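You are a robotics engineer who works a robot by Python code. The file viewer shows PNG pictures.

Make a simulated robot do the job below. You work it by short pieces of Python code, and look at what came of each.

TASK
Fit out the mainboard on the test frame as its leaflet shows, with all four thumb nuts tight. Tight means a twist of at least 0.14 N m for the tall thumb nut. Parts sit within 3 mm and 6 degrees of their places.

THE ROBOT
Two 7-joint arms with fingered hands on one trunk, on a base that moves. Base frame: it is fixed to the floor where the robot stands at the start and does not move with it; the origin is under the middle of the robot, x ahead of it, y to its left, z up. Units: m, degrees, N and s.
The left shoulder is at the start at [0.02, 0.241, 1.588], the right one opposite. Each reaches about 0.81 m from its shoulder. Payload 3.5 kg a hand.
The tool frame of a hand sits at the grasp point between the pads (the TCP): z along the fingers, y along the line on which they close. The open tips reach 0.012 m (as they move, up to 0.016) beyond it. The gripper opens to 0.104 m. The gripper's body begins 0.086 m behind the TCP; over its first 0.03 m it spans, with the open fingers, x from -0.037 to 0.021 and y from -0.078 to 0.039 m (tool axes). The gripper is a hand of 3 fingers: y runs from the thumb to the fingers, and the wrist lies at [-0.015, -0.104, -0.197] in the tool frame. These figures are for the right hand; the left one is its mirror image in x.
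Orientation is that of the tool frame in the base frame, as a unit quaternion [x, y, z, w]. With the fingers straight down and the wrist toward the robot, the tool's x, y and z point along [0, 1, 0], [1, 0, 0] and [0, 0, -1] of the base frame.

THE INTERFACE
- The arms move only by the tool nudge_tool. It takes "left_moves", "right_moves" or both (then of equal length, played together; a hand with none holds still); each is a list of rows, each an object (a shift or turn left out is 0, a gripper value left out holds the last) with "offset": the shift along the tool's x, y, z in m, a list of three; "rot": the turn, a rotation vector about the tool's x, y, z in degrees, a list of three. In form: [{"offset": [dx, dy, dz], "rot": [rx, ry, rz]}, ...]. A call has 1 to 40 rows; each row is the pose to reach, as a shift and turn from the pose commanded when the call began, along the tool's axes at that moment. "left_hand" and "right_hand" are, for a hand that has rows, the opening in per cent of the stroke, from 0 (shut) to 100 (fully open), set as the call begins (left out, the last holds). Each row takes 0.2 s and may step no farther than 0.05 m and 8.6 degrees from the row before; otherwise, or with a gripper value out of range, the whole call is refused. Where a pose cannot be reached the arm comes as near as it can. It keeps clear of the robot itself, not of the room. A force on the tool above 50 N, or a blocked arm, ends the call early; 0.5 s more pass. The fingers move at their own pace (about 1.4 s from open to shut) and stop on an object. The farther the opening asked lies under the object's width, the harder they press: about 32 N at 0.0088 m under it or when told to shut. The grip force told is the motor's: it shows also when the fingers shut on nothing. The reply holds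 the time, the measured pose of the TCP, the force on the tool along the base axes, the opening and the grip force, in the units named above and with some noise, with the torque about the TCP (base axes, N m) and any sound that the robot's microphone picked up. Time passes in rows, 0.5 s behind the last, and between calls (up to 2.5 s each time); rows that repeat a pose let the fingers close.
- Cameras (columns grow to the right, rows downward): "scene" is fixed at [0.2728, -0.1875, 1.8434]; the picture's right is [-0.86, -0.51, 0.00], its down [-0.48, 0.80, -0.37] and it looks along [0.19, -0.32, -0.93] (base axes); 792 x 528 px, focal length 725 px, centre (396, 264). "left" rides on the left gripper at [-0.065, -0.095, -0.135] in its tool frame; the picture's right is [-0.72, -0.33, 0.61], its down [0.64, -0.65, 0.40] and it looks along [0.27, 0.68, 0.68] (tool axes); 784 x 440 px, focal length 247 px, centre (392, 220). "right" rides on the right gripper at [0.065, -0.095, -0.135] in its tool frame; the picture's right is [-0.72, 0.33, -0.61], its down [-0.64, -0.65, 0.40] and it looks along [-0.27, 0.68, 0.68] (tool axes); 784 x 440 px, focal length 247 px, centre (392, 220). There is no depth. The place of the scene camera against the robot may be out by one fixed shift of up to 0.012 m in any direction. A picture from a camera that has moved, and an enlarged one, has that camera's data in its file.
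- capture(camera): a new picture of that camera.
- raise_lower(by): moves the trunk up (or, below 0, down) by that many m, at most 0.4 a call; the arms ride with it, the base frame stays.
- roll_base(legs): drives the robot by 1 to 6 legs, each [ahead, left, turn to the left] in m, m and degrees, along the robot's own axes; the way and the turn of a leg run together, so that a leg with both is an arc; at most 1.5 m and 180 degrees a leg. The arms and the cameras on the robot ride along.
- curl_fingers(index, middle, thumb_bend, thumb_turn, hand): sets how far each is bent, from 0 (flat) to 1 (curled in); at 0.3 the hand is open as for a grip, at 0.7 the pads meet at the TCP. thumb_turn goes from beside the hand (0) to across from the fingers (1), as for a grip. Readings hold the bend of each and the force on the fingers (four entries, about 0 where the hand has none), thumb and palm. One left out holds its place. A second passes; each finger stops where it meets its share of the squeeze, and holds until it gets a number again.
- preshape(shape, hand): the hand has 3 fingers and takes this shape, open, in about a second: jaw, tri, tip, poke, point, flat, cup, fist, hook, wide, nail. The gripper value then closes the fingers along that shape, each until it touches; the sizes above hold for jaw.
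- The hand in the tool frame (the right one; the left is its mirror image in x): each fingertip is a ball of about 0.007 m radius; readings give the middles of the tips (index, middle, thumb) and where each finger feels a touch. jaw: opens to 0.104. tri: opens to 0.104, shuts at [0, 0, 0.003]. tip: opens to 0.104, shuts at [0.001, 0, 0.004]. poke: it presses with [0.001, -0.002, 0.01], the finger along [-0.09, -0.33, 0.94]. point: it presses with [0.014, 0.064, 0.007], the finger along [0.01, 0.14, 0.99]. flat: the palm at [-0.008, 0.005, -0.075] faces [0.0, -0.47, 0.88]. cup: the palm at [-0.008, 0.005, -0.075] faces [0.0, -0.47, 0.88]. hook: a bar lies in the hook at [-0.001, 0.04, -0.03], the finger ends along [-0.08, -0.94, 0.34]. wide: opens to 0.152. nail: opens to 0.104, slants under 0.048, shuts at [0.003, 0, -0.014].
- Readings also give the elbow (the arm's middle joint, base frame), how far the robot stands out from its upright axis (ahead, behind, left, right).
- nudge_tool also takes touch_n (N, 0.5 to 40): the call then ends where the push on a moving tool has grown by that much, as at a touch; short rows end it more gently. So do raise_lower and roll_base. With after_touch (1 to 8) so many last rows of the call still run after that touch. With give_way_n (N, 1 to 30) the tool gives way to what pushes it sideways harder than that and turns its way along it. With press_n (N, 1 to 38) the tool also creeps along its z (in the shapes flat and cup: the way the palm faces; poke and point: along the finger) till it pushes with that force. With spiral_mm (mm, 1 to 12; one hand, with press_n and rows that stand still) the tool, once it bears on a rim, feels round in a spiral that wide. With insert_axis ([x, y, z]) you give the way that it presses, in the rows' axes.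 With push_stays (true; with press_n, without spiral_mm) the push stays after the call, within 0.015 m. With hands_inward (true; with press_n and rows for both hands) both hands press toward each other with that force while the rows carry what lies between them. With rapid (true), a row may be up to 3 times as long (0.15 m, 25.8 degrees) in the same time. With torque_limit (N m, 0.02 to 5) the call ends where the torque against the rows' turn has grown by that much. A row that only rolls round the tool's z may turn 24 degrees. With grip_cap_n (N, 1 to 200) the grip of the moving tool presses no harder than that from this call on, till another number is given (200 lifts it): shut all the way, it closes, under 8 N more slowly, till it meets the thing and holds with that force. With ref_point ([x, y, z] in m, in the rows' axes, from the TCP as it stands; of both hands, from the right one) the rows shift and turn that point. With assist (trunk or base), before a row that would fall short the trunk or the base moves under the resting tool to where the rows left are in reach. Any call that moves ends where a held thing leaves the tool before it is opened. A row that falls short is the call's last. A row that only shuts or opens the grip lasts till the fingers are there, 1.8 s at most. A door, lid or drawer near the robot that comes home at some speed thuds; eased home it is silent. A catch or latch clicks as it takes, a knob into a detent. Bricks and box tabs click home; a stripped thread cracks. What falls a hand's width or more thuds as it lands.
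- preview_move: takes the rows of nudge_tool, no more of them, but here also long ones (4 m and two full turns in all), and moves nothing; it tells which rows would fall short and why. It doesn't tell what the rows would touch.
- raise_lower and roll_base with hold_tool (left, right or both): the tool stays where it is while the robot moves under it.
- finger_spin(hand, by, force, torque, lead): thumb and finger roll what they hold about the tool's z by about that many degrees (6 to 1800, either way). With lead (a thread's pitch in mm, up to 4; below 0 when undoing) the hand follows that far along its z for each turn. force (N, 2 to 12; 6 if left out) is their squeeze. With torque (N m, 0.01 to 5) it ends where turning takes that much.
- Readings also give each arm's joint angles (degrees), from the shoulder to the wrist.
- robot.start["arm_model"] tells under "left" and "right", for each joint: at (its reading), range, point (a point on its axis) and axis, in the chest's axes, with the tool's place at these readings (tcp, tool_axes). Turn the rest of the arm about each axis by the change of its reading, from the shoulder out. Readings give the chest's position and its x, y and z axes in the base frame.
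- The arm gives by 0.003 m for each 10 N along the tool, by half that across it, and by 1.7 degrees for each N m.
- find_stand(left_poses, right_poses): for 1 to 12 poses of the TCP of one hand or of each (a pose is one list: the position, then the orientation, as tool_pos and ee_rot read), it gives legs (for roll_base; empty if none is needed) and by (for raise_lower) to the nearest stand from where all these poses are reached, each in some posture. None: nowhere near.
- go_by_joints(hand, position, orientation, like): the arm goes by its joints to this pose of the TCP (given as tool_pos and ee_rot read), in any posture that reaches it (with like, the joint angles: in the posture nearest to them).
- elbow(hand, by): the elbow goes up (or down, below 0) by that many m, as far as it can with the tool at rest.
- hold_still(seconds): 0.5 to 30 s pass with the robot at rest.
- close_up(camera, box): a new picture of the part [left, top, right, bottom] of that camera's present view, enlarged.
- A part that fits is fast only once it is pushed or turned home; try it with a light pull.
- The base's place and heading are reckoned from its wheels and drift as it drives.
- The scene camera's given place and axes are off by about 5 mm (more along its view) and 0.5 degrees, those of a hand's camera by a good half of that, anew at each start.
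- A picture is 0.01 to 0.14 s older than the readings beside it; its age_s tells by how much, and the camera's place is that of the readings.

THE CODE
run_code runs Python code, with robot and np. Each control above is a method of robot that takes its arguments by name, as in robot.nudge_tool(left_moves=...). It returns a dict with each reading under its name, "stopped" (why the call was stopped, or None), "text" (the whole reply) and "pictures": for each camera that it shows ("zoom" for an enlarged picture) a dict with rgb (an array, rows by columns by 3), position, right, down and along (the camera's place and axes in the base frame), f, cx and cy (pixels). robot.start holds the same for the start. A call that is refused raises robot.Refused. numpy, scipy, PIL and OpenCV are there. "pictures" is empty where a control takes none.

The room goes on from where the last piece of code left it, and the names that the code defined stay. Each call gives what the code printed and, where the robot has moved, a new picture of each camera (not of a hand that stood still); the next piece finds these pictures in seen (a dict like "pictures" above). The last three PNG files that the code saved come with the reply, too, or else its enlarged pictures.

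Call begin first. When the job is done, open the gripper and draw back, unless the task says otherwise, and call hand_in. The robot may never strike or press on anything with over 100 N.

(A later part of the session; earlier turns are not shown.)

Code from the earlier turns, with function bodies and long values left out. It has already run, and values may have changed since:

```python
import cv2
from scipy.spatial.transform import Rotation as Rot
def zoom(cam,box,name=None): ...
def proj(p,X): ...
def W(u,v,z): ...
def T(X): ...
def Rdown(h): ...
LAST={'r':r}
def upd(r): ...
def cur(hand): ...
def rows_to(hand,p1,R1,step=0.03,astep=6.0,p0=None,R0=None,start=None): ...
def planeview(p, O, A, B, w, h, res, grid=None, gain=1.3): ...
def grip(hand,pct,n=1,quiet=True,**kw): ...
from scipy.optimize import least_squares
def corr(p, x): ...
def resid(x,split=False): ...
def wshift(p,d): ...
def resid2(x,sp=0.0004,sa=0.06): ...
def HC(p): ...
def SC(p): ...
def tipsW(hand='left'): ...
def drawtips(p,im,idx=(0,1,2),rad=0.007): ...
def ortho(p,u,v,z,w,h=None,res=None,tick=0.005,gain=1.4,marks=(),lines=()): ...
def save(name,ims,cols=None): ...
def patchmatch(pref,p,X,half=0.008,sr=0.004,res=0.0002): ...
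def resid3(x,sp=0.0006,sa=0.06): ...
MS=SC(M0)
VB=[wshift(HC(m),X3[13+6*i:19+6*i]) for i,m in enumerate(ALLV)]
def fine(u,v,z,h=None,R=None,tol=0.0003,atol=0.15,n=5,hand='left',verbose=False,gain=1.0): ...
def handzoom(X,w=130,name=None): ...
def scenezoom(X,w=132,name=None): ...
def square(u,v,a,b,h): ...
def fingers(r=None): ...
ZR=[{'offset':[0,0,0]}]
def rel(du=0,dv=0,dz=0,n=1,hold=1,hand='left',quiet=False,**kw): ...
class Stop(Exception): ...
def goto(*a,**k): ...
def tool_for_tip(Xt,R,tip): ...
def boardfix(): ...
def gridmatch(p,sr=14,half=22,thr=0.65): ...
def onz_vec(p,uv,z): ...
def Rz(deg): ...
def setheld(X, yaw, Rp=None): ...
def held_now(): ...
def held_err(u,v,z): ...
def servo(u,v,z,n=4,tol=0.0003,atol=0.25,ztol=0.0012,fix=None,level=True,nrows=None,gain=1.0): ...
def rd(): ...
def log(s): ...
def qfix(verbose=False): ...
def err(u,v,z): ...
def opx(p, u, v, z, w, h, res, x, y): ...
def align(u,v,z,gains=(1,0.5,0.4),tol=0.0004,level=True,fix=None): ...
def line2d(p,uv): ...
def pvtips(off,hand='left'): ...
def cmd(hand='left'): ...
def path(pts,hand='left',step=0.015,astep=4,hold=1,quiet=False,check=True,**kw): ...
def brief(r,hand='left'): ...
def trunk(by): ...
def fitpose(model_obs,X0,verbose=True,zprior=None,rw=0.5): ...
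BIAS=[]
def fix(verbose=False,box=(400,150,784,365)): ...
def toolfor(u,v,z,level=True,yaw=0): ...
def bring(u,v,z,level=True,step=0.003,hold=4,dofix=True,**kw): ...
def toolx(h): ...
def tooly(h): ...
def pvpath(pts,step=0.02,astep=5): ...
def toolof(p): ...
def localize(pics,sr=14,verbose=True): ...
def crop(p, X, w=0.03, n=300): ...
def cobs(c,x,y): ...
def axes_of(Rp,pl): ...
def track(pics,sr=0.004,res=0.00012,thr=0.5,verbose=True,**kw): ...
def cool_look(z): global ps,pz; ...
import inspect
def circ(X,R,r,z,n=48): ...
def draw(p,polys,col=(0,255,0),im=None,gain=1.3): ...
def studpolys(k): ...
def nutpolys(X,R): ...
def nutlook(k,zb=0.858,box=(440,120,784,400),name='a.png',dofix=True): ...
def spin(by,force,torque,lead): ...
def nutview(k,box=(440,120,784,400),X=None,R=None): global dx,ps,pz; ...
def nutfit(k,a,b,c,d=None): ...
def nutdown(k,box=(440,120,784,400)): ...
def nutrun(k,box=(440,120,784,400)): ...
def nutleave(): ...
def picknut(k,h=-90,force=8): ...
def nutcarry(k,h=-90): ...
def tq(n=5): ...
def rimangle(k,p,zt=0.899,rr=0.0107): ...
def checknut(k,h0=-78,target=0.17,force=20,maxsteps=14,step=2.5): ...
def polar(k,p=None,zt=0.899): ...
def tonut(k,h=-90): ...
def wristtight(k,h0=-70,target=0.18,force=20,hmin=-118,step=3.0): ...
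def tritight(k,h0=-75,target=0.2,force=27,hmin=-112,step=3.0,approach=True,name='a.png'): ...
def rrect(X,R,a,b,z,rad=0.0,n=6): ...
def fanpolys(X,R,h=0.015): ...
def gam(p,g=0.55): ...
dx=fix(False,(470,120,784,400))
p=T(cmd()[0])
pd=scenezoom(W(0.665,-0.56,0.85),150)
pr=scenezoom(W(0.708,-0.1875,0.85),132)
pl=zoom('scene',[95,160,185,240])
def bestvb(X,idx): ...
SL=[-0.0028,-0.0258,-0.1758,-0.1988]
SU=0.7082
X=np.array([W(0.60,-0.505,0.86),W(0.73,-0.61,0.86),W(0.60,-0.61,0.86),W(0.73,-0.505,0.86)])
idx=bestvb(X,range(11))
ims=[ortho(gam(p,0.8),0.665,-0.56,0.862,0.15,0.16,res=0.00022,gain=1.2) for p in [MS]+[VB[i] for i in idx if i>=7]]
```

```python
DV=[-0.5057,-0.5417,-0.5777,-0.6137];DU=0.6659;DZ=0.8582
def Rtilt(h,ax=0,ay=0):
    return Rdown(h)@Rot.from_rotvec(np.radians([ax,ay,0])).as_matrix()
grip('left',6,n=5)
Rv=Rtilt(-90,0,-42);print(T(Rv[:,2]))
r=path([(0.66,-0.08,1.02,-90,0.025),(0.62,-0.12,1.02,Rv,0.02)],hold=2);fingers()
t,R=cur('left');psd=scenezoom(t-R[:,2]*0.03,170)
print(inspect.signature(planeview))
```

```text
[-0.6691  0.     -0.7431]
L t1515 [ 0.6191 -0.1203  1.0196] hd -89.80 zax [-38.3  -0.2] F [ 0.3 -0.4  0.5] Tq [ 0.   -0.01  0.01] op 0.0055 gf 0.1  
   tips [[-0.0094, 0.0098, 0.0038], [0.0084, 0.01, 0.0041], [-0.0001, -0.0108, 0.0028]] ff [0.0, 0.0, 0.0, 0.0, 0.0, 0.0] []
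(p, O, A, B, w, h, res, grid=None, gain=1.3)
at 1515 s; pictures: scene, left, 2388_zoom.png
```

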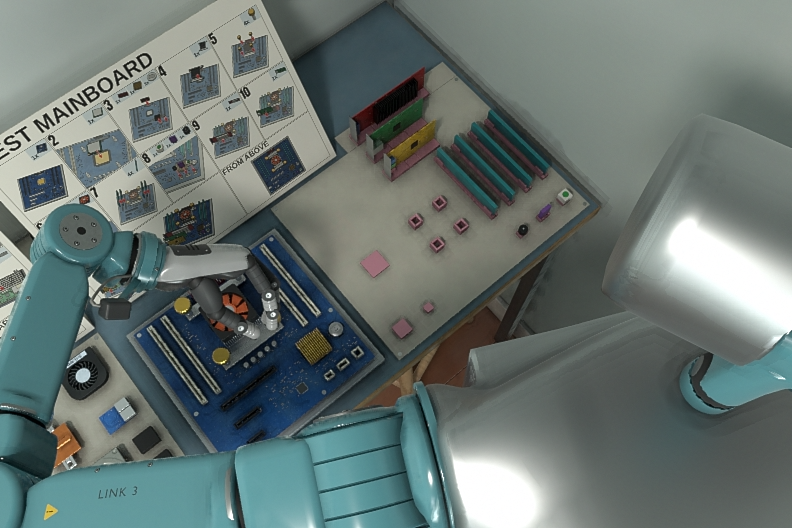

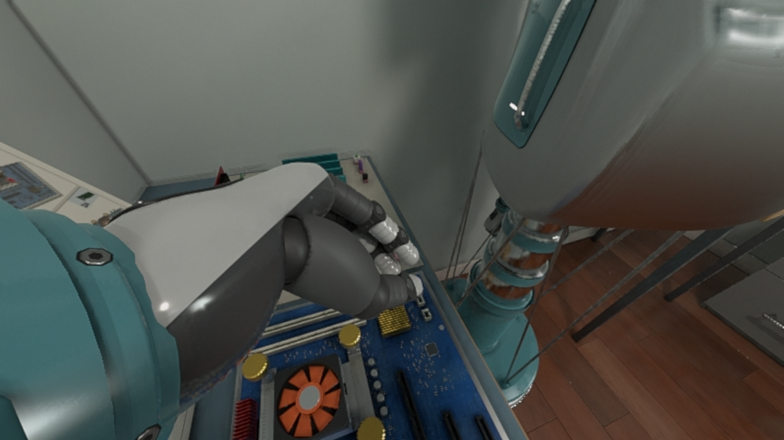

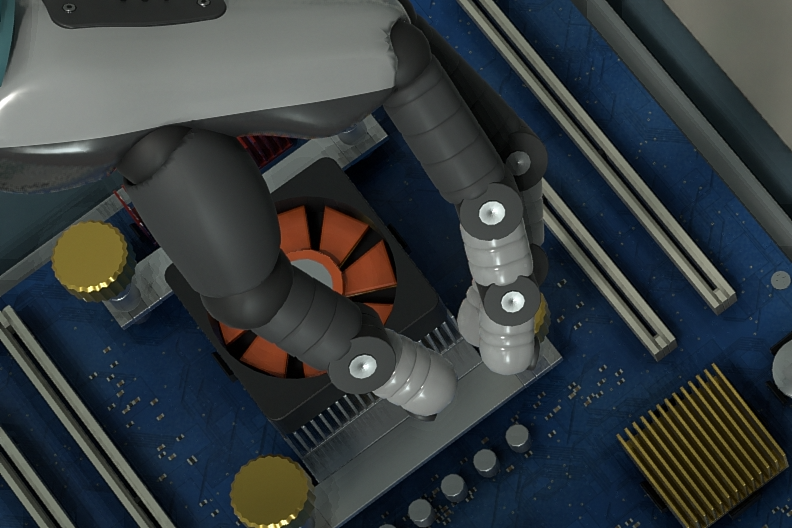

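```python
def toolplane(p,t,R,x0,y0=-0.06,y1=0.06,z0=-0.07,z1=0.02,res=0.00018):
    ys=np.arange(y0,y1,res);zs=np.arange(z0,z1,res);Y,Zz=np.meshgrid(ys,zs)
    P=t+x0*R[:,0]+Y[...,None]*R[:,1]+Zz[...,None]*R[:,2];c=proj(p,P.reshape(-1,3)).reshape(*Y.shape,2)
    im=cv2.remap(gam(p,0.7)['rgb'],(c[...,0]-0.5).astype(np.float32),(c[...,1]-0.5).astype(np.float32),cv2.INTER_LINEAR)
    for g in np.arange(np.ceil(y0*100),y1*100): x=int((g/100-y0)/res);cv2.line(im,(x,0),(x,im.shape[0]),(255,255,0),1);cv2.putText(im,'%d'%(g*10),(x+2,12),0,0.4,(255,255,255),1)
    for g in np.arange(np.ceil(z0*100),z1*100): y=int((g/100-z0)/res);cv2.line(im,(0,y),(im.shape[1],y),(255,255,0),1);cv2.putText(im,'%d'%(g*10),(2,y-2),0,0.4,(255,255,255),1)
    return im
save('a.png',[toolplane(psd,t,R,0),toolplane(psd,t,R,-0.009)])
```

```text
at 1515 s; pictures: a.png
```

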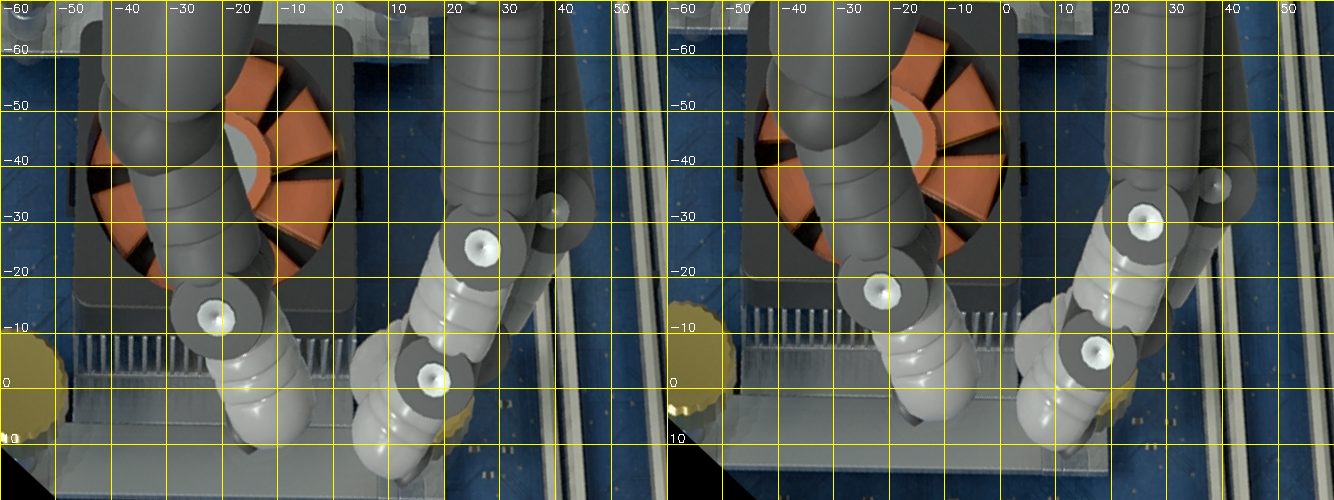

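```python
r=path([(0.64,-0.16,1.0,-90,0.02)],hold=1)
for v in DV:
    rows=rows_to('left',W(DU,v,0.857),Rdown(-90),0.03,6.0);print(v,robot.preview_move(left_moves=rows)['text'][:300].split('\n')[0])
grip('left',12,n=3)
r=path([(DU,DV[0],0.94,-90,0.025),(DU,DV[0],0.878,-90,0.01)],hold=3);fingers()
def dimmpolys(X,R):
    # X: middle of the top face
    L=0.133;Tk=0.0055;Hh=0.026
    out=[X+np.array([W(a*L/2,b*Tk/2,0) for a,b in ((1,1),(-1,1),(-1,-1),(1,-1))])@R.T]
    out.append(X+np.array([W(a*L/2,Tk/2,c) for a,c in ((1,0),(-1,0),(-1,-Hh),(1,-Hh))])@R.T)
    return out
p=HC(zoom('left',[300,150,560,340]));save('a.png',draw(gam(p,0.7),sum([dimmpolys(W(DU,v,DZ),np.eye(3)) for v in DV],[]),gain=1.1))
```

```text
L t1518 [ 0.64   -0.1598  0.9997] hd -90.09 zax [-0.   0.1] F [-0.3  0.3  0.2] Tq [-0.01  0.01 -0.01] op 0.0055 gf 0.0  
-0.5057 every row is in reach
-0.5417 every row is in reach
-0.5777 every row is in reach
-0.6137 every row is in reach
L t1524 [ 0.6651 -0.5046  0.8777] hd -90.21 zax [ 0.  -0.1] F [-0.4 -0.1  0.8] Tq [-0.03  0.02  0.01] op 0.0109 gf 0.0  
   tips [[-0.0085, 0.0138, 0.0029], [0.0085, 0.0126, 0.0038], [0.0007, -0.0139, 0.003]] ff [0.1, 0.0, 0.0, 0.1, 0.1, 0.1] []
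at 1524 s; pictures: scene, left, a.png
```

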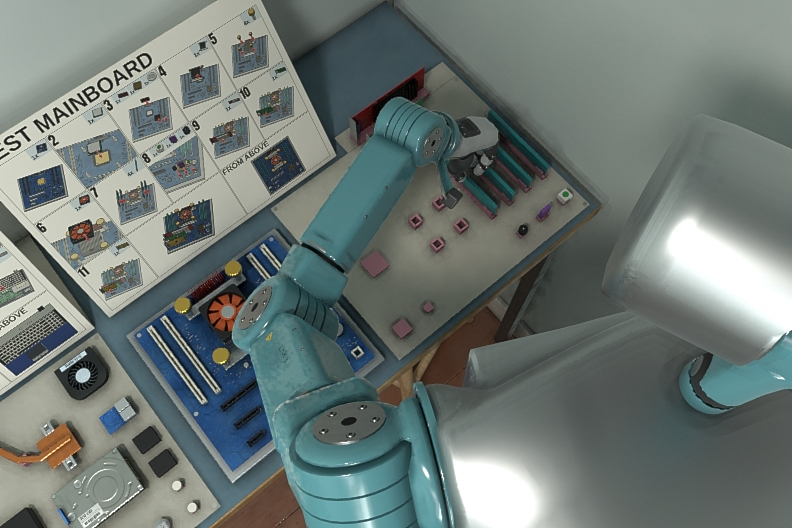

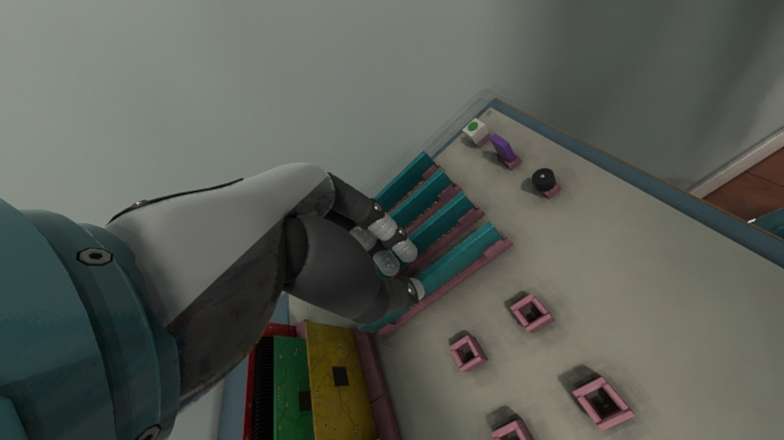

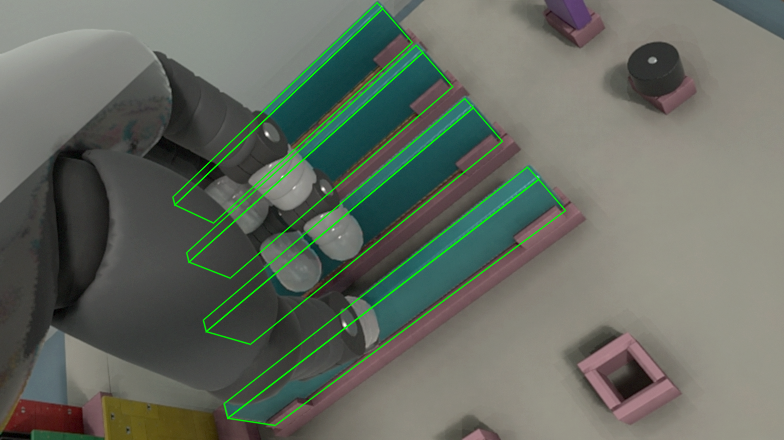

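```python
r=path([(DU,DV[0],0.855,-90,0.003)],hold=3,touch_n=2.5);assert not r['stopped'];fingers()
r=upd(robot.nudge_tool(left_moves=ZR*6,left_hand=0,grip_cap_n=12));brief(r);fingers()
r=rel(dz=0.006,n=4,hold=1,touch_n=6);fingers()
r=rel(dz=0.018,n=6,hold=2,touch_n=6);fingers()
t,R=cur('left')
p=HC(zoom('left',[300,150,560,340]));save('a.png',draw(gam(p,0.7),dimmpolys(W(DU,DV[0],DZ+0.024),np.eye(3)),gain=1.1))
```

```text
L t1526 [ 0.6659 -0.5063  0.8587] hd -90.21 zax [ 0.  -0.1] F [0.3 0.5 0.2] Tq [-0.03 -0.    0.  ] op 0.0109 gf 0.1 TOUCH stopped in row 9 ( 
Traceback (most recent call last):
  File "code158", line 1, in <module>
    r=path([(DU,DV[0],0.855,-90,0.003)],hold=3,touch_n=2.5);assert not r['stopped'];fingers()
                                                                   ^^^^^^^^^^^^^^^^
AssertionError
at 1526 s; pictures: scene, left
```

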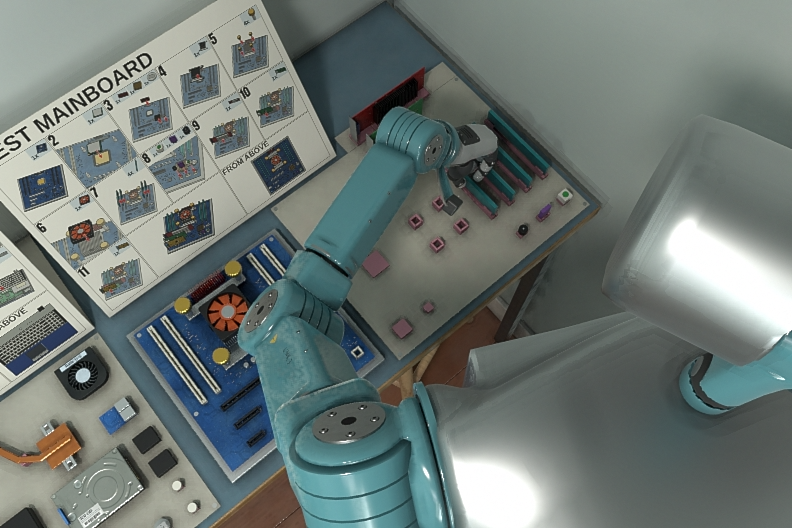

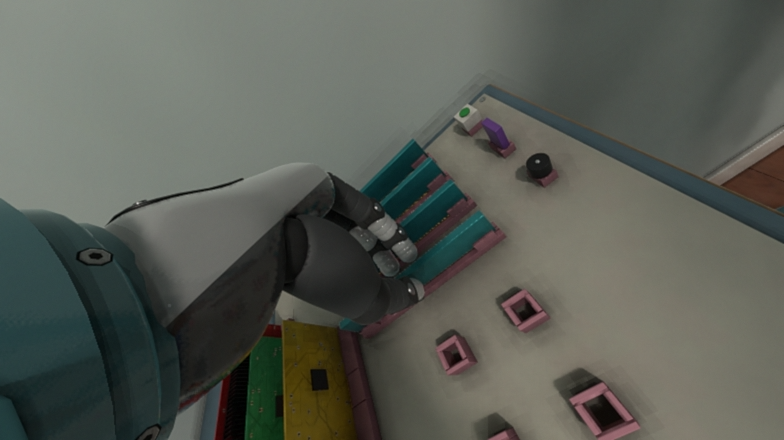

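```python
fingers()
p=HC(zoom('left',[340,190,520,310]));save('a.png',draw(gam(p,0.7),sum([dimmpolys(W(DU,v,DZ),np.eye(3)) for v in DV[:2]],[]),gain=1.1))
ps=scenezoom(W(DU,DV[0]-0.015,DZ),80);save('b.png',draw(gam(ps,0.7),sum([dimmpolys(W(DU,v,DZ),np.eye(3)) for v in DV[:2]],[]),gain=1.1))
```

```text
tips [[-0.0085, 0.0138, 0.0029], [0.0085, 0.0126, 0.0038], [0.0007, -0.0139, 0.003]] ff [0.0, 0.9, 0.1, 0.0, 0.1, 0.0] [('left_touch', [None, [0.0086, 0.0322, 0.001], None])]
at 1526 s; pictures: a.png, b.png
```

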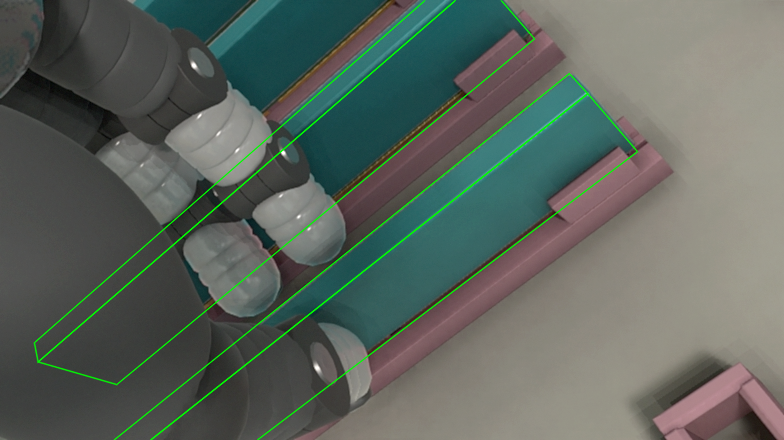

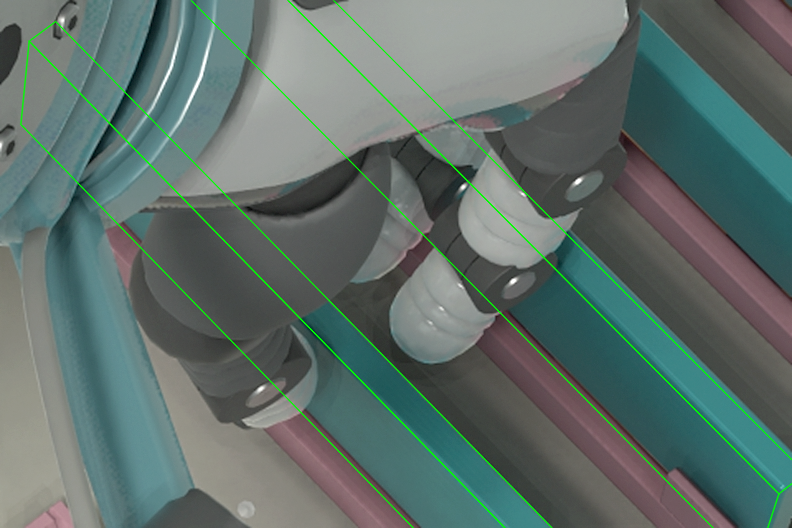

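```python
r=path([(DU,DV[0]+0.0008,0.863,-90,0.003)],hold=1)
r=grip('left',8,n=4,quiet=False);fingers()
r=path([(DU,DV[0]+0.0008,0.8555,-90,0.002)],hold=3,touch_n=2.5);fingers();assert not r['stopped']
r=upd(robot.nudge_tool(left_moves=ZR*6,left_hand=0,grip_cap_n=12));brief(r);fingers()
```

```text
L t1527 [ 0.6661 -0.5057  0.8631] hd -90.21 zax [ 0.  -0.1] F [0.3 0.2 0.5] Tq [ 0.03 -0.01  0.01] op 0.0109 gf 0.0  
L t1528 [ 0.6662 -0.5058  0.8631] hd -90.21 zax [ 0.  -0.1] F [-0.3 -0.2  0.5] Tq [0.04 0.01 0.  ] op 0.0099 gf 0.1  
   tips [[-0.0078, 0.011, 0.0039], [0.0092, 0.0122, 0.0037], [-0.0006, -0.0112, 0.0031]] ff [0.0, 0.0, 0.0, 0.1, 0.1, 0.0] []
L t1530 [ 0.6666 -0.5057  0.8552] hd -90.21 zax [ 0.  -0.1] F [-0.2  0.9  0. ] Tq [ 0.01 -0.02  0.02] op 0.0092 gf 0.0  
   tips [[-0.0078, 0.011, 0.0039], [0.0087, 0.0109, 0.0037], [-0.0006, -0.0112, 0.0031]] ff [0.0, 0.2, 0.0, 0.0, 0.0, 0.2] []
L t1532 [ 0.6666 -0.5057  0.8549] hd -90.21 zax [ 0.  -0.1] F [ 0.3 -1.2  0.3] Tq [ 0.05 -0.02 -0.02] op 0.0023 gf 12.2  
   tips [[-0.0081, 0.0072, 0.0036], [0.0084, 0.0073, 0.0039], [0.0002, -0.0095, 0.0024]] ff [5.5, 5.7, 0.1, 0.1, 11.2, 0.1] [('left_touch', [[-0.0077, 0.0035, 0.0039], [0.0094, 0.0035, 0.0043], [0.0001, -0.0026, 0.0028]])]
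at 1532 s; pictures: scene, left
```

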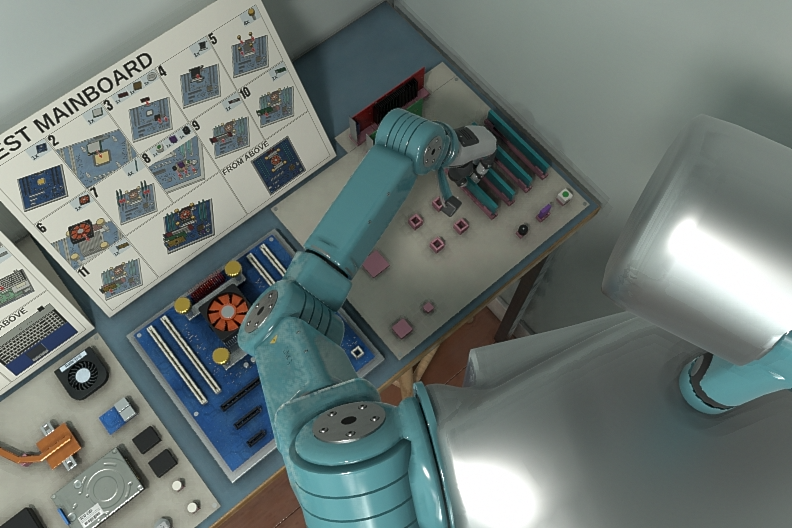

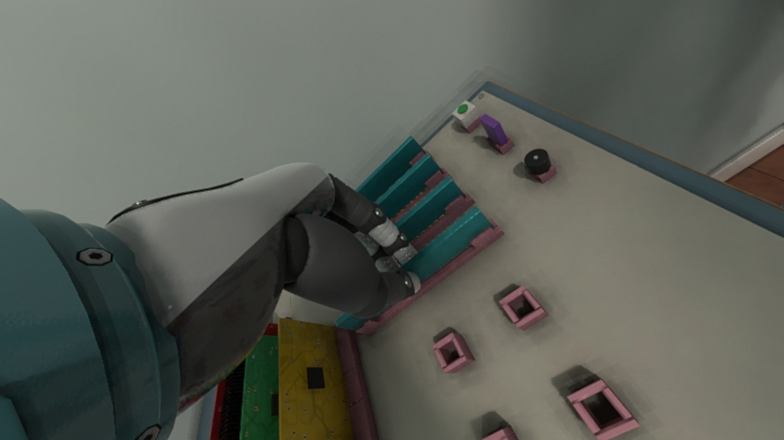

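```python
r=rel(dz=0.006,n=4,hold=1,touch_n=6);fingers()
r=rel(dz=0.022,n=7,hold=2,touch_n=6);fingers()
t,R=cur('left')
p=HC(zoom('left',[310,180,540,360]));save('a.png',draw(gam(p,0.7),dimmpolys(W(DU,DV[0],t[2]+0.003),np.eye(3)),gain=1.1))
```

```text
L t1534 [ 0.6662 -0.5048  0.8613] hd -90.21 zax [ 0.  -0.1] F [-0.   0.9  0.1] Tq [ 0.01 -0.04 -0.01] op 0.0023 gf 12.1  
   tips [[-0.0081, 0.0072, 0.0036], [0.0084, 0.0073, 0.0039], [0.0002, -0.0095, 0.0024]] ff [5.6, 5.6, 0.0, 0.1, 11.2, 0.1] [('left_touch', [[-0.0076, 0.0023, 0.0037], [0.0088, 0.0029, 0.0042], [-0.0001, -0.0023, 0.0034]])]
L t1536 [ 0.6659 -0.5062  0.8834] hd -90.21 zax [ 0.  -0.1] F [-0.7 -0.2 -0.8] Tq [-0.01 -0.   -0.02] op 0.0023 gf 12.1  
   tips [[-0.0081, 0.0072, 0.0036], [0.0084, 0.0073, 0.0039], [0.0002, -0.0095, 0.0024]] ff [5.6, 5.6, 0.0, 0.0, 11.3, 0.0] [('left_touch', [[-0.0083, 0.004, 0.0042], [0.0094, 0.0024, 0.0041], [0.0001, -0.0033, 0.0032]])]
at 1536 s; pictures: scene, left, a.png
```

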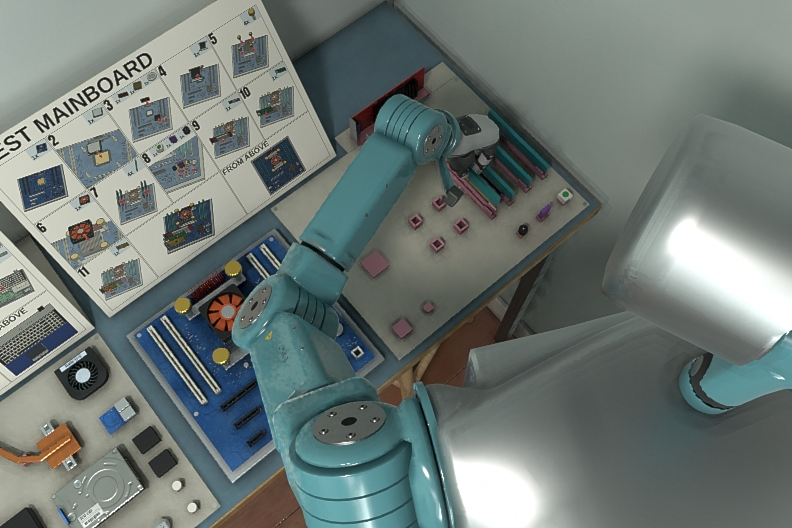

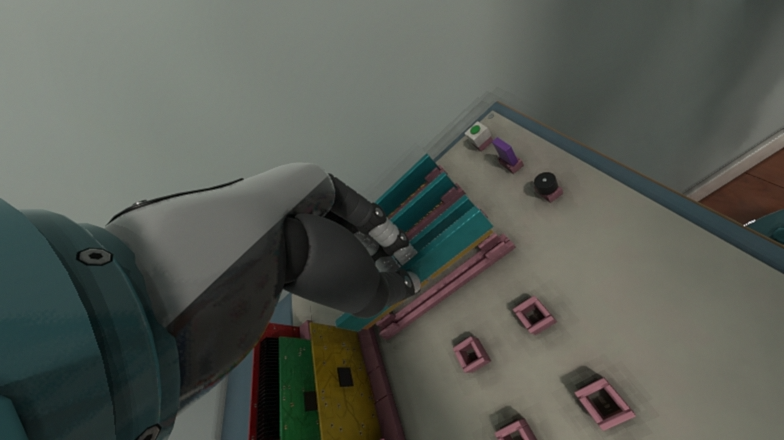

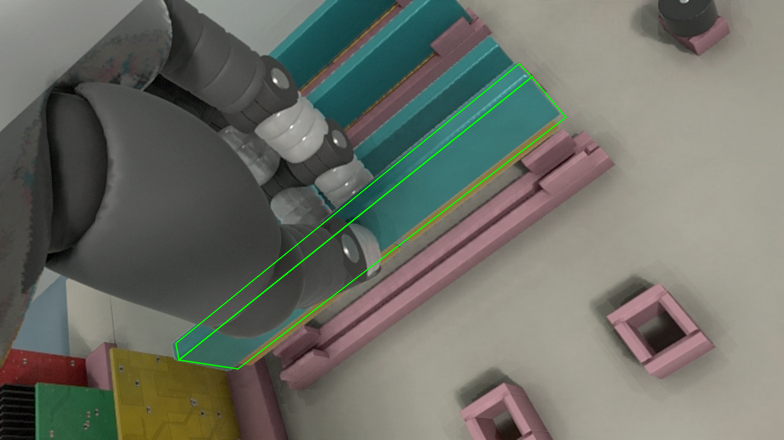

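```python
def dimmcarry(j,zt=0.897):
    p=T(cmd()[0])
    r=path([(p[0],p[1],0.95,-90,0.012),(p[0],-0.36,0.95,-90,0.02),(SU,SL[j],0.95,-90,0.02)],hold=1,quiet=True)
    r=path([(SU,SL[j],zt,-90,0.007)],hold=4,touch_n=3);fingers();BIAS.clear()
dimmcarry(0)
def slotpolys(j):
    X=W(SU,SL[j],0.8527);return [rrect(X,np.eye(3),0.139,0.008,0),rrect(X,np.eye(3),0.129,0.002,0)]
def dimmview(j,X=None,R=None,box=(440,100,784,330)):
    global dx,pz1,pz2,ps1,ps2
    dx=fix(True,box)
    if X is None: X,R=held_now()
    pz1=corr(handzoom(X+W(-0.055,0,-0.022),110),dx);pz2=corr(handzoom(X+W(0.05,0,-0.022),130),dx)
    ps1=scenezoom(X+W(-0.06,0,-0.02),60);ps2=scenezoom(X+W(0.06,0,-0.02),60)
    dimmshow(j,X,R)
def dimmshow(j,X,R):
    save('a.png',[draw(p,slotpolys(j),(255,0,0),draw(gam(p,0.75),dimmpolys(X,R),gain=1.1)) for p in (pz1,pz2,ps1,ps2)],2)
t,R=cur('left')
dimmview(0,t+[0,0,0.0035],np.eye(3))
```

```text
L t1545 [ 0.7071 -0.003   0.8972] hd -90.09 zax [0. 0.] F [ 0.1 -0.1  0.2] Tq [-0.01 -0.01 -0.04] op 0.0021 gf 12.0  
   tips [[-0.0081, 0.0072, 0.0036], [0.0084, 0.0073, 0.0039], [0.0002, -0.0095, 0.0024]] ff [5.4, 5.9, 0.0, 0.0, 11.3, 0.0] [('left_touch', [[-0.0078, 0.0025, 0.0046], [0.0091, 0.0021, 0.0027], [0.001, -0.0038, 0.0035]])]
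localize n 172 res 0.040 mm true-read TCP mm [ 2.29 -0.31  0.55] rot [-0.04 -0.09  0.09]
at 1545 s; pictures: scene, left, a.png
```

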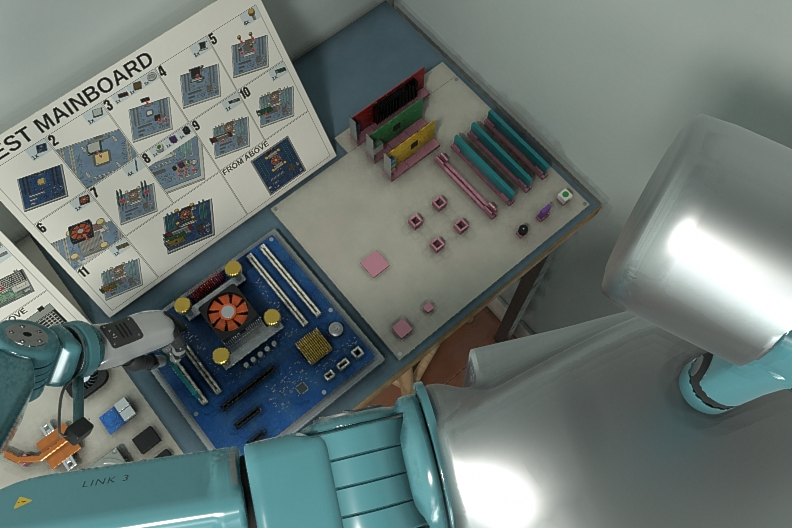

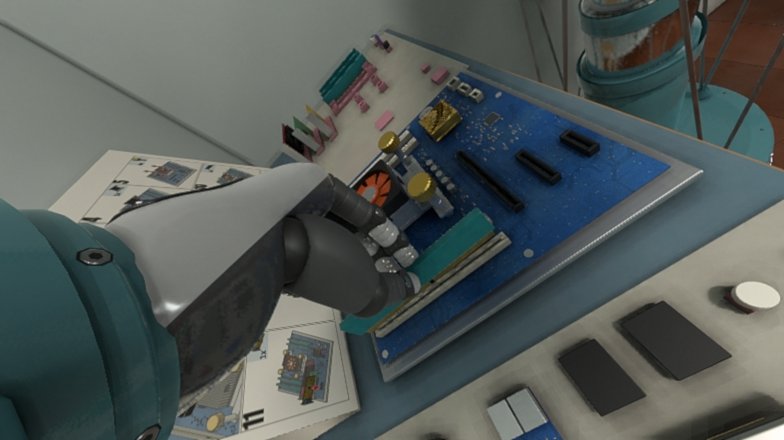

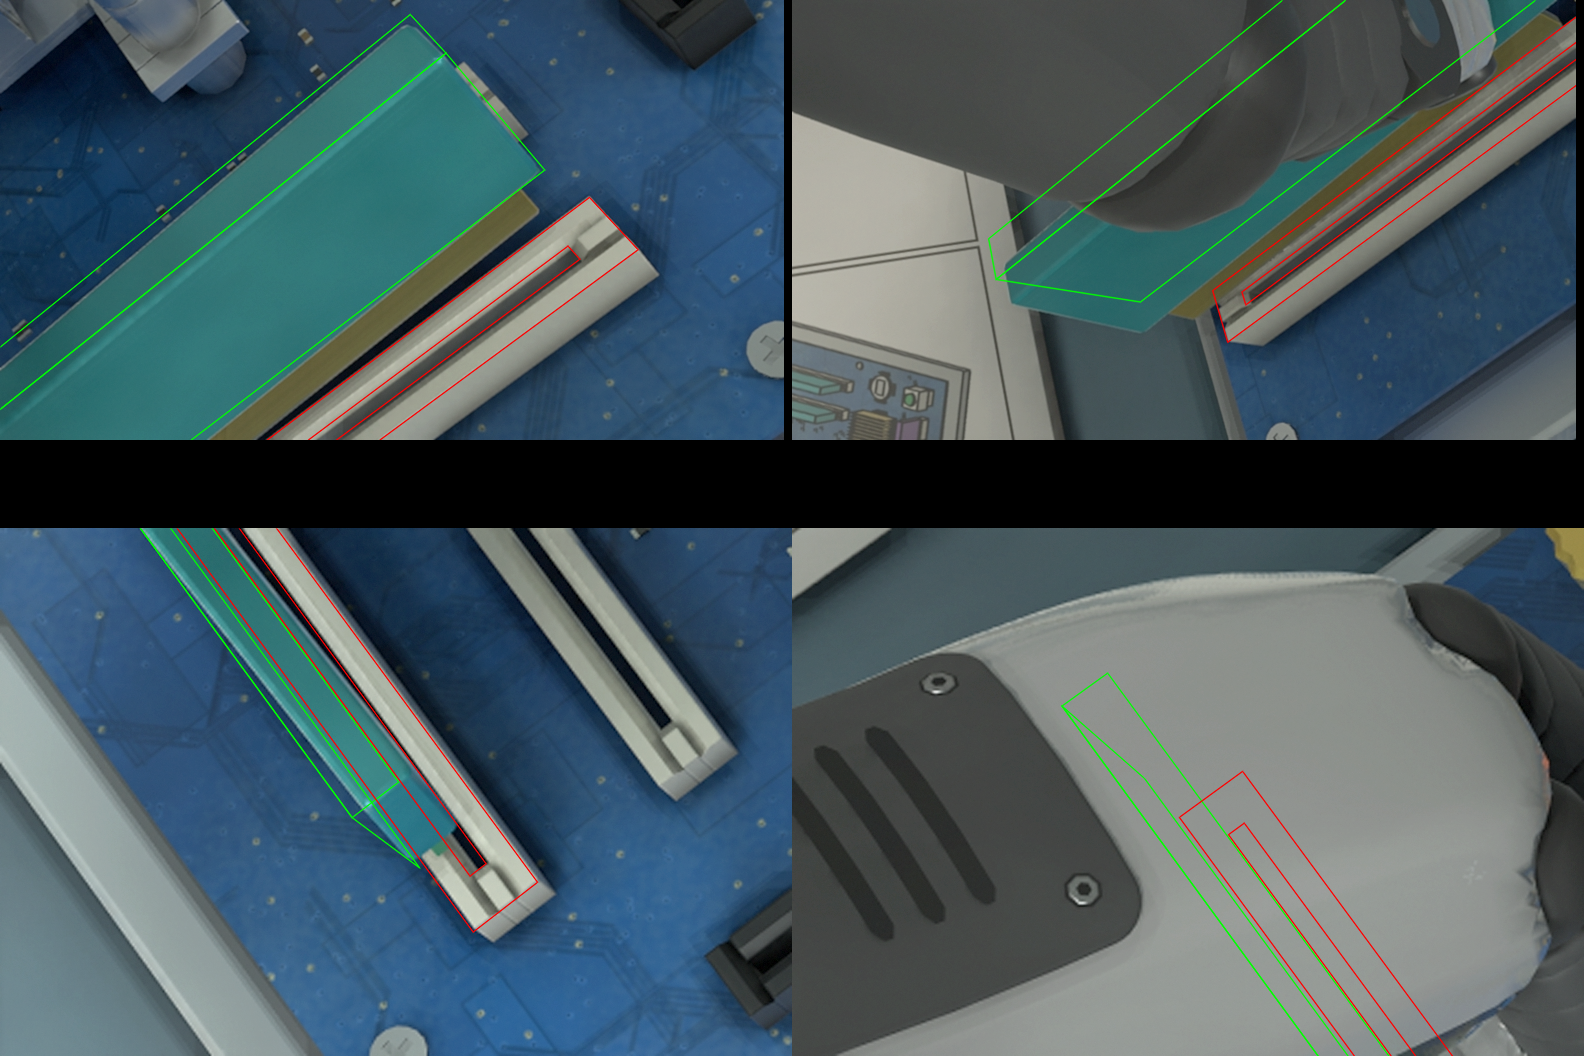

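```python
from scipy.spatial import ConvexHull
def hsvmask(p,lo,hi,smin,vmin=12):
    hsv=cv2.cvtColor(cv2.GaussianBlur(p['rgb'],(0,0),1.0),cv2.COLOR_RGB2HSV).astype(float);h=hsv[...,0]*2
    return ((((h>=lo)&(h<=hi)) if lo<hi else ((h>=lo)|(h<=hi)))&(hsv[...,1]>smin*255)&(hsv[...,2]>vmin))
CLS={'teal':(160,196,0.35),'gold':(30,62,0.38)}
def boxc(b):
    (u0,u1),(v0,v1),(z0,z1)=b;return np.array([W(u,v,z) for u in (u0,u1) for v in (v0,v1) for z in (z0,z1)])
def shrink(b,r): return [(a+r,c-r) for a,c in b]
def samp(im,pts): return cv2.remap(im,(pts[...,0]-0.5).astype(np.float32),(pts[...,1]-0.5).astype(np.float32),cv2.INTER_LINEAR,borderMode=cv2.BORDER_CONSTANT,borderValue=-999)
def edgeobs(p,box,r,cls,X,R,sr,skip=None):
    M=hsvmask(p,*CLS[cls]).astype(np.float32);C=boxc(shrink(box,r));c=proj(p,X+C@R.T);hv=ConvexHull(c).vertices;obs=[];cen=c.mean(0)
    rgb=p['rgb'].astype(np.float32);Hh,Ww=M.shape
    for a,b in zip(hv,np.roll(hv,-1)):
        if skip and skip(T(C[a]),T(C[b])): continue
        d=c[b]-c[a];Ln=np.linalg.norm(d)
        if Ln<8: continue
        n=np.array([d[1],-d[0]])/Ln
        if n@(c[a]-cen)<0: n=-n
        for s in np.linspace(0,1,int(Ln/7)+3)[1:-1]:
            P=C[a]+(C[b]-C[a])*s;Xw=X+R@P;q=proj(p,Xw);mmpx=np.dot(Xw-p['position'],p['along'])/p['f'];q=q+n*r/mmpx
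            if not(6<q[0]<Ww-6 and 6<q[1]<Hh-6): continue
            k=int(sr/mmpx)+6;ts=np.arange(-k,k+1);pts=q+ts[:,None]*n;m=samp(M,pts[None])[0]
            cand=[i for i in range(6,len(ts)-7) if m[i]>0.5>=m[i+1] and m[i-5:i].min()>0.5 and 0<=m[i+2:i+7].min() and m[i+2:i+7].max()<0.5]
            if not cand: continue
            i=min(cand,key=lambda i:abs(ts[i]));col=samp(rgb,pts[None])[0];ci=col[i-6:i-3].mean(0);co=col[i+4:i+7].mean(0);dd=co-ci
            if np.linalg.norm(dd)<8: continue
            f=(col[i-4:i+6]-ci)@dd/(dd@dd);te=ts[i-4]-0.5+np.clip(1-f,0,1).sum()
            obs.append((p,a,b,q+te*n,n,mmpx))
    return obs
def edgefit(pics,boxfun,X,R,par=(),fitpar=False,srs=(0.003,0.0015,0.0008,0.0005),verbose=True,pw=0.3):
    par=np.array(par,float);par0=par.copy()
    for sr in srs:
        bx=boxfun(par);O=[]
        for j,(box,r,cls,skip,use) in enumerate(bx):
            for ip,p in enumerate(pics):
                if use is None or ip in use: O+=[(j,ip)+o for o in edgeobs(p,box,r,cls,X,R,sr,skip)]
        def f(x):
            Xn=X+x[:3]*0.001;Rn=Rot.from_rotvec(np.radians(x[3:6])).as_matrix()@R;pr_=par+x[6:]*0.001 if fitpar else par
            bx=boxfun(pr_);cc={};out=[]
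            for j,ip,p,a,b,q,n,mm in O:
                if (j,ip) not in cc: cc[j,ip]=proj(p,Xn+boxc(shrink(bx[j][0],bx[j][1]))@Rn.T)
                c=cc[j,ip];d=c[b]-c[a];nn=np.array([d[1],-d[0]])/np.linalg.norm(d);nn=nn*np.sign(nn@n)
                out.append(((q-c[a])@nn*mm-bx[j][1])*1000)
            return np.r_[out,x[:6]*0.01,(pr_-par0)*1000*pw]
        s=least_squares(f,np.zeros(6+(len(par) if fitpar else 0)),loss='cauchy',f_scale=max(sr*1000/5,0.1))
        X=X+s.x[:3]*0.001;R=Rot.from_rotvec(np.radians(s.x[3:6])).as_matrix()@R
        if fitpar: par=par+s.x[6:]*0.001
    res=s.fun[:len(O)];EF['O']=O
    if verbose: print('fit',T(X),'rot',np.round(T(Rot.from_matrix(R).as_rotvec(degrees=True)),2),'n',[sum(o[1]==i for o in O) for i in range(len(pics))],'med res %.3f'%np.median(abs(res)),np.round(par*1000,2) if fitpar else '')
    return X,R,par
EF={}
def boxdraw(p,bx,X,R,ip=None,extra=()):
    im=draw(gam(p,0.75),list(extra),(255,0,0),gain=1.1)
    for box,r,cls,_,_ in bx:
        c=proj(p,X+boxc(box)@R.T);c=c[ConvexHull(c).vertices];cv2.polylines(im,[np.round((c-0.5)*16).astype(np.int32)],True,(0,255,0),1,cv2.LINE_AA,4)
    for o in EF.get('O',[]):
        if o[1]==ip: cv2.circle(im,(int(o[5][0]),int(o[5][1])),1,(255,0,255),-1)
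    return im
# reference point: middle of the gold edge's bottom
def dimmbox(q):
    L,Tk,Ht,Hb,Lt=q
    return [(((-L/2,L/2),(-Tk/2,Tk/2),(Hb,Ht)),0.0007,'teal',None,None),(((-Lt/2,Lt/2),(-0.00065,0.00065),(0,0.02)),0.0,'gold',lambda a,b:a[2]>0.01 and b[2]>0.01,(0,1))]
t,_=LAST['true'];pics=[pz1,pz2,ps1]
X,R,DP=edgefit(pics,dimmbox,t-[0,0,0.028],Rot.from_rotvec(np.radians(W(-3,0,0))).as_matrix(),(0.133,0.0058,0.031,0.005,0.128),True,srs=(0.004,0.003,0.0015,0.0008,0.0005))
save('a.png',[boxdraw(p,dimmbox(DP),X,R,i,slotpolys(0)) for i,p in enumerate(pics)],2)
```

```text
fit [ 0.7075 -0.0002  0.8665] rot [ 3.48 -0.22  1.91] n [196, 167, 106] med res 0.022 [133.11   6.18  32.35   8.72 128.22]
at 1545 s; pictures: a.png
```

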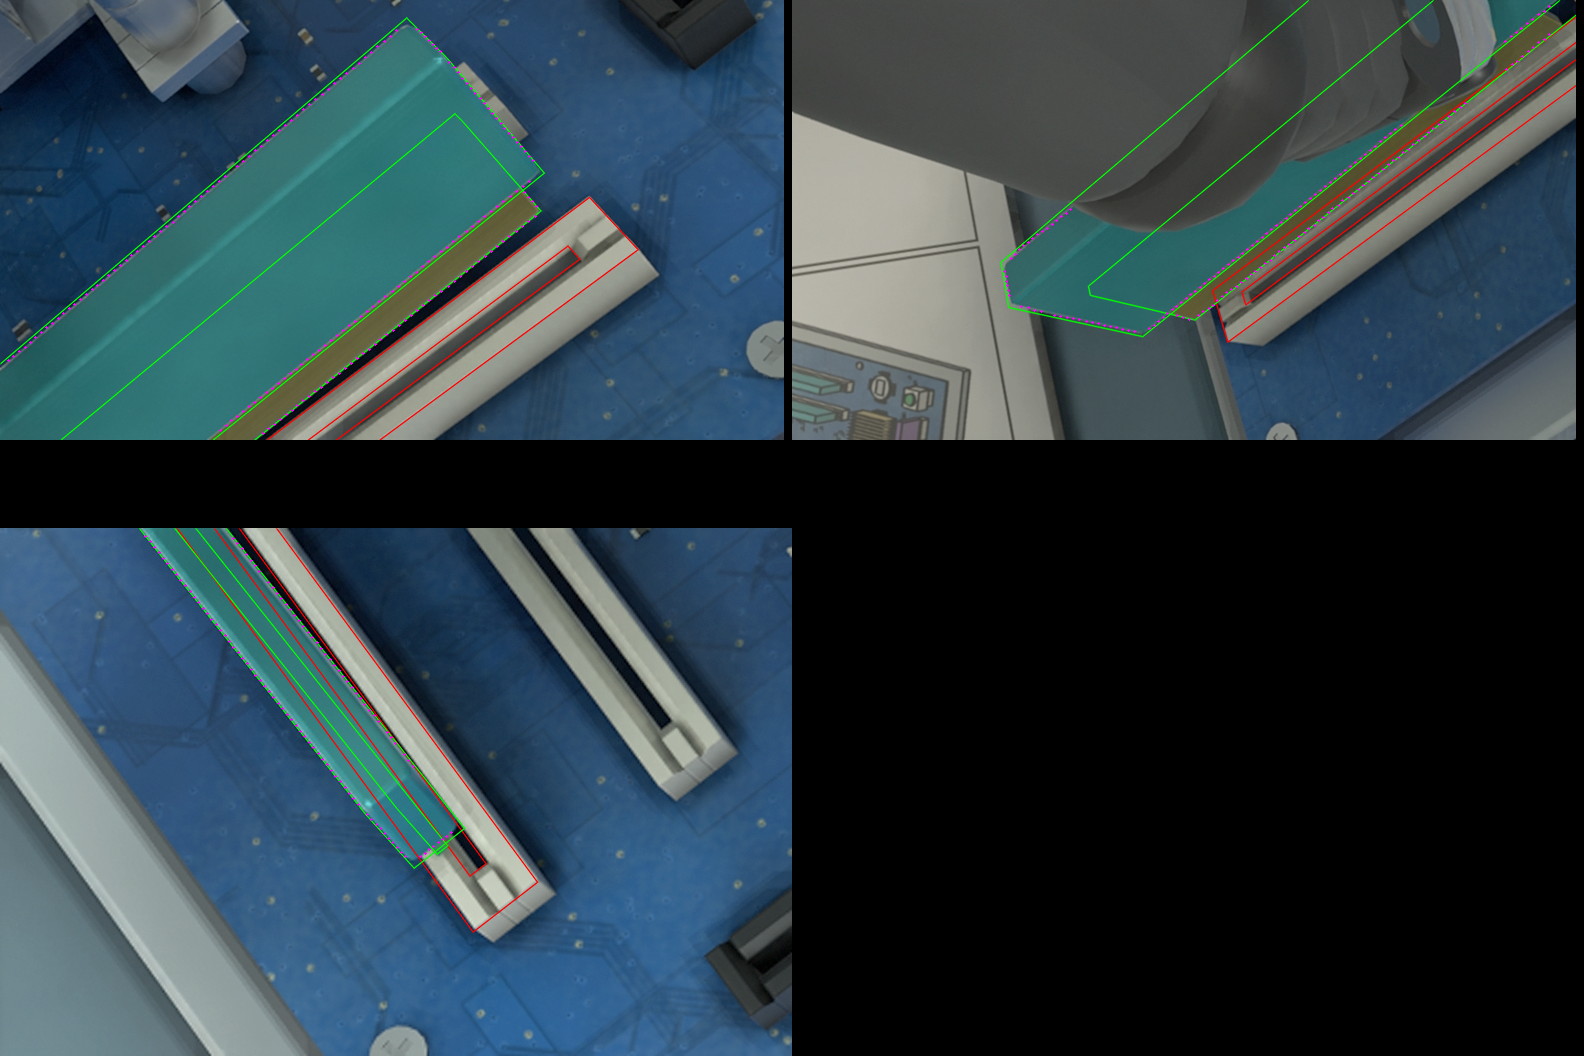

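```python
setheld(X,0,R)
def dimmmeas(j,box=(440,100,784,330),srs=(0.002,0.001,0.0005),fitpar=False,name='a.png',X=None,R=None):
    global dx,pics
    dx=fix(False,box)
    if X is None: X,R=held_now()
    pics=[corr(handzoom(X+W(-0.055,0,0.008),110),dx),corr(handzoom(X+W(0.05,0,0.008),130),dx),scenezoom(X+W(-0.055,0,0.012),60)]
    X,R,par=edgefit(pics,dimmbox,X,R,DP,fitpar,srs=srs)
    setheld(X,0,R)
    save(name,[boxdraw(p,dimmbox(par),X,R,i,slotpolys(j)) for i,p in enumerate(pics)],2)
    return X,R
r=bring(SU,SL[0],0.857,level=True,hold=4,dofix=False)
X,R=dimmmeas(0,fitpar=True);err(SU,SL[0],0.857)
```

```text
L t1547 [ 0.7071 -0.002   0.8878] hd -91.73 zax [-0.2 -3.6] F [ 0.  -0.1  0.6] Tq [-0.04 -0.03  0.05] op 0.0021 gf 11.8  
fit [ 0.7085 -0.0016  0.8581] rot [0.12 0.03 0.17] n [196, 155, 125] med res 0.027 [133.36   4.    32.85   6.64 128.04]
  err mm [-0.34 -1.17 -1.14] deg [-0.12 -0.03 -0.17]
at 1547 s; pictures: scene, left, a.png
```

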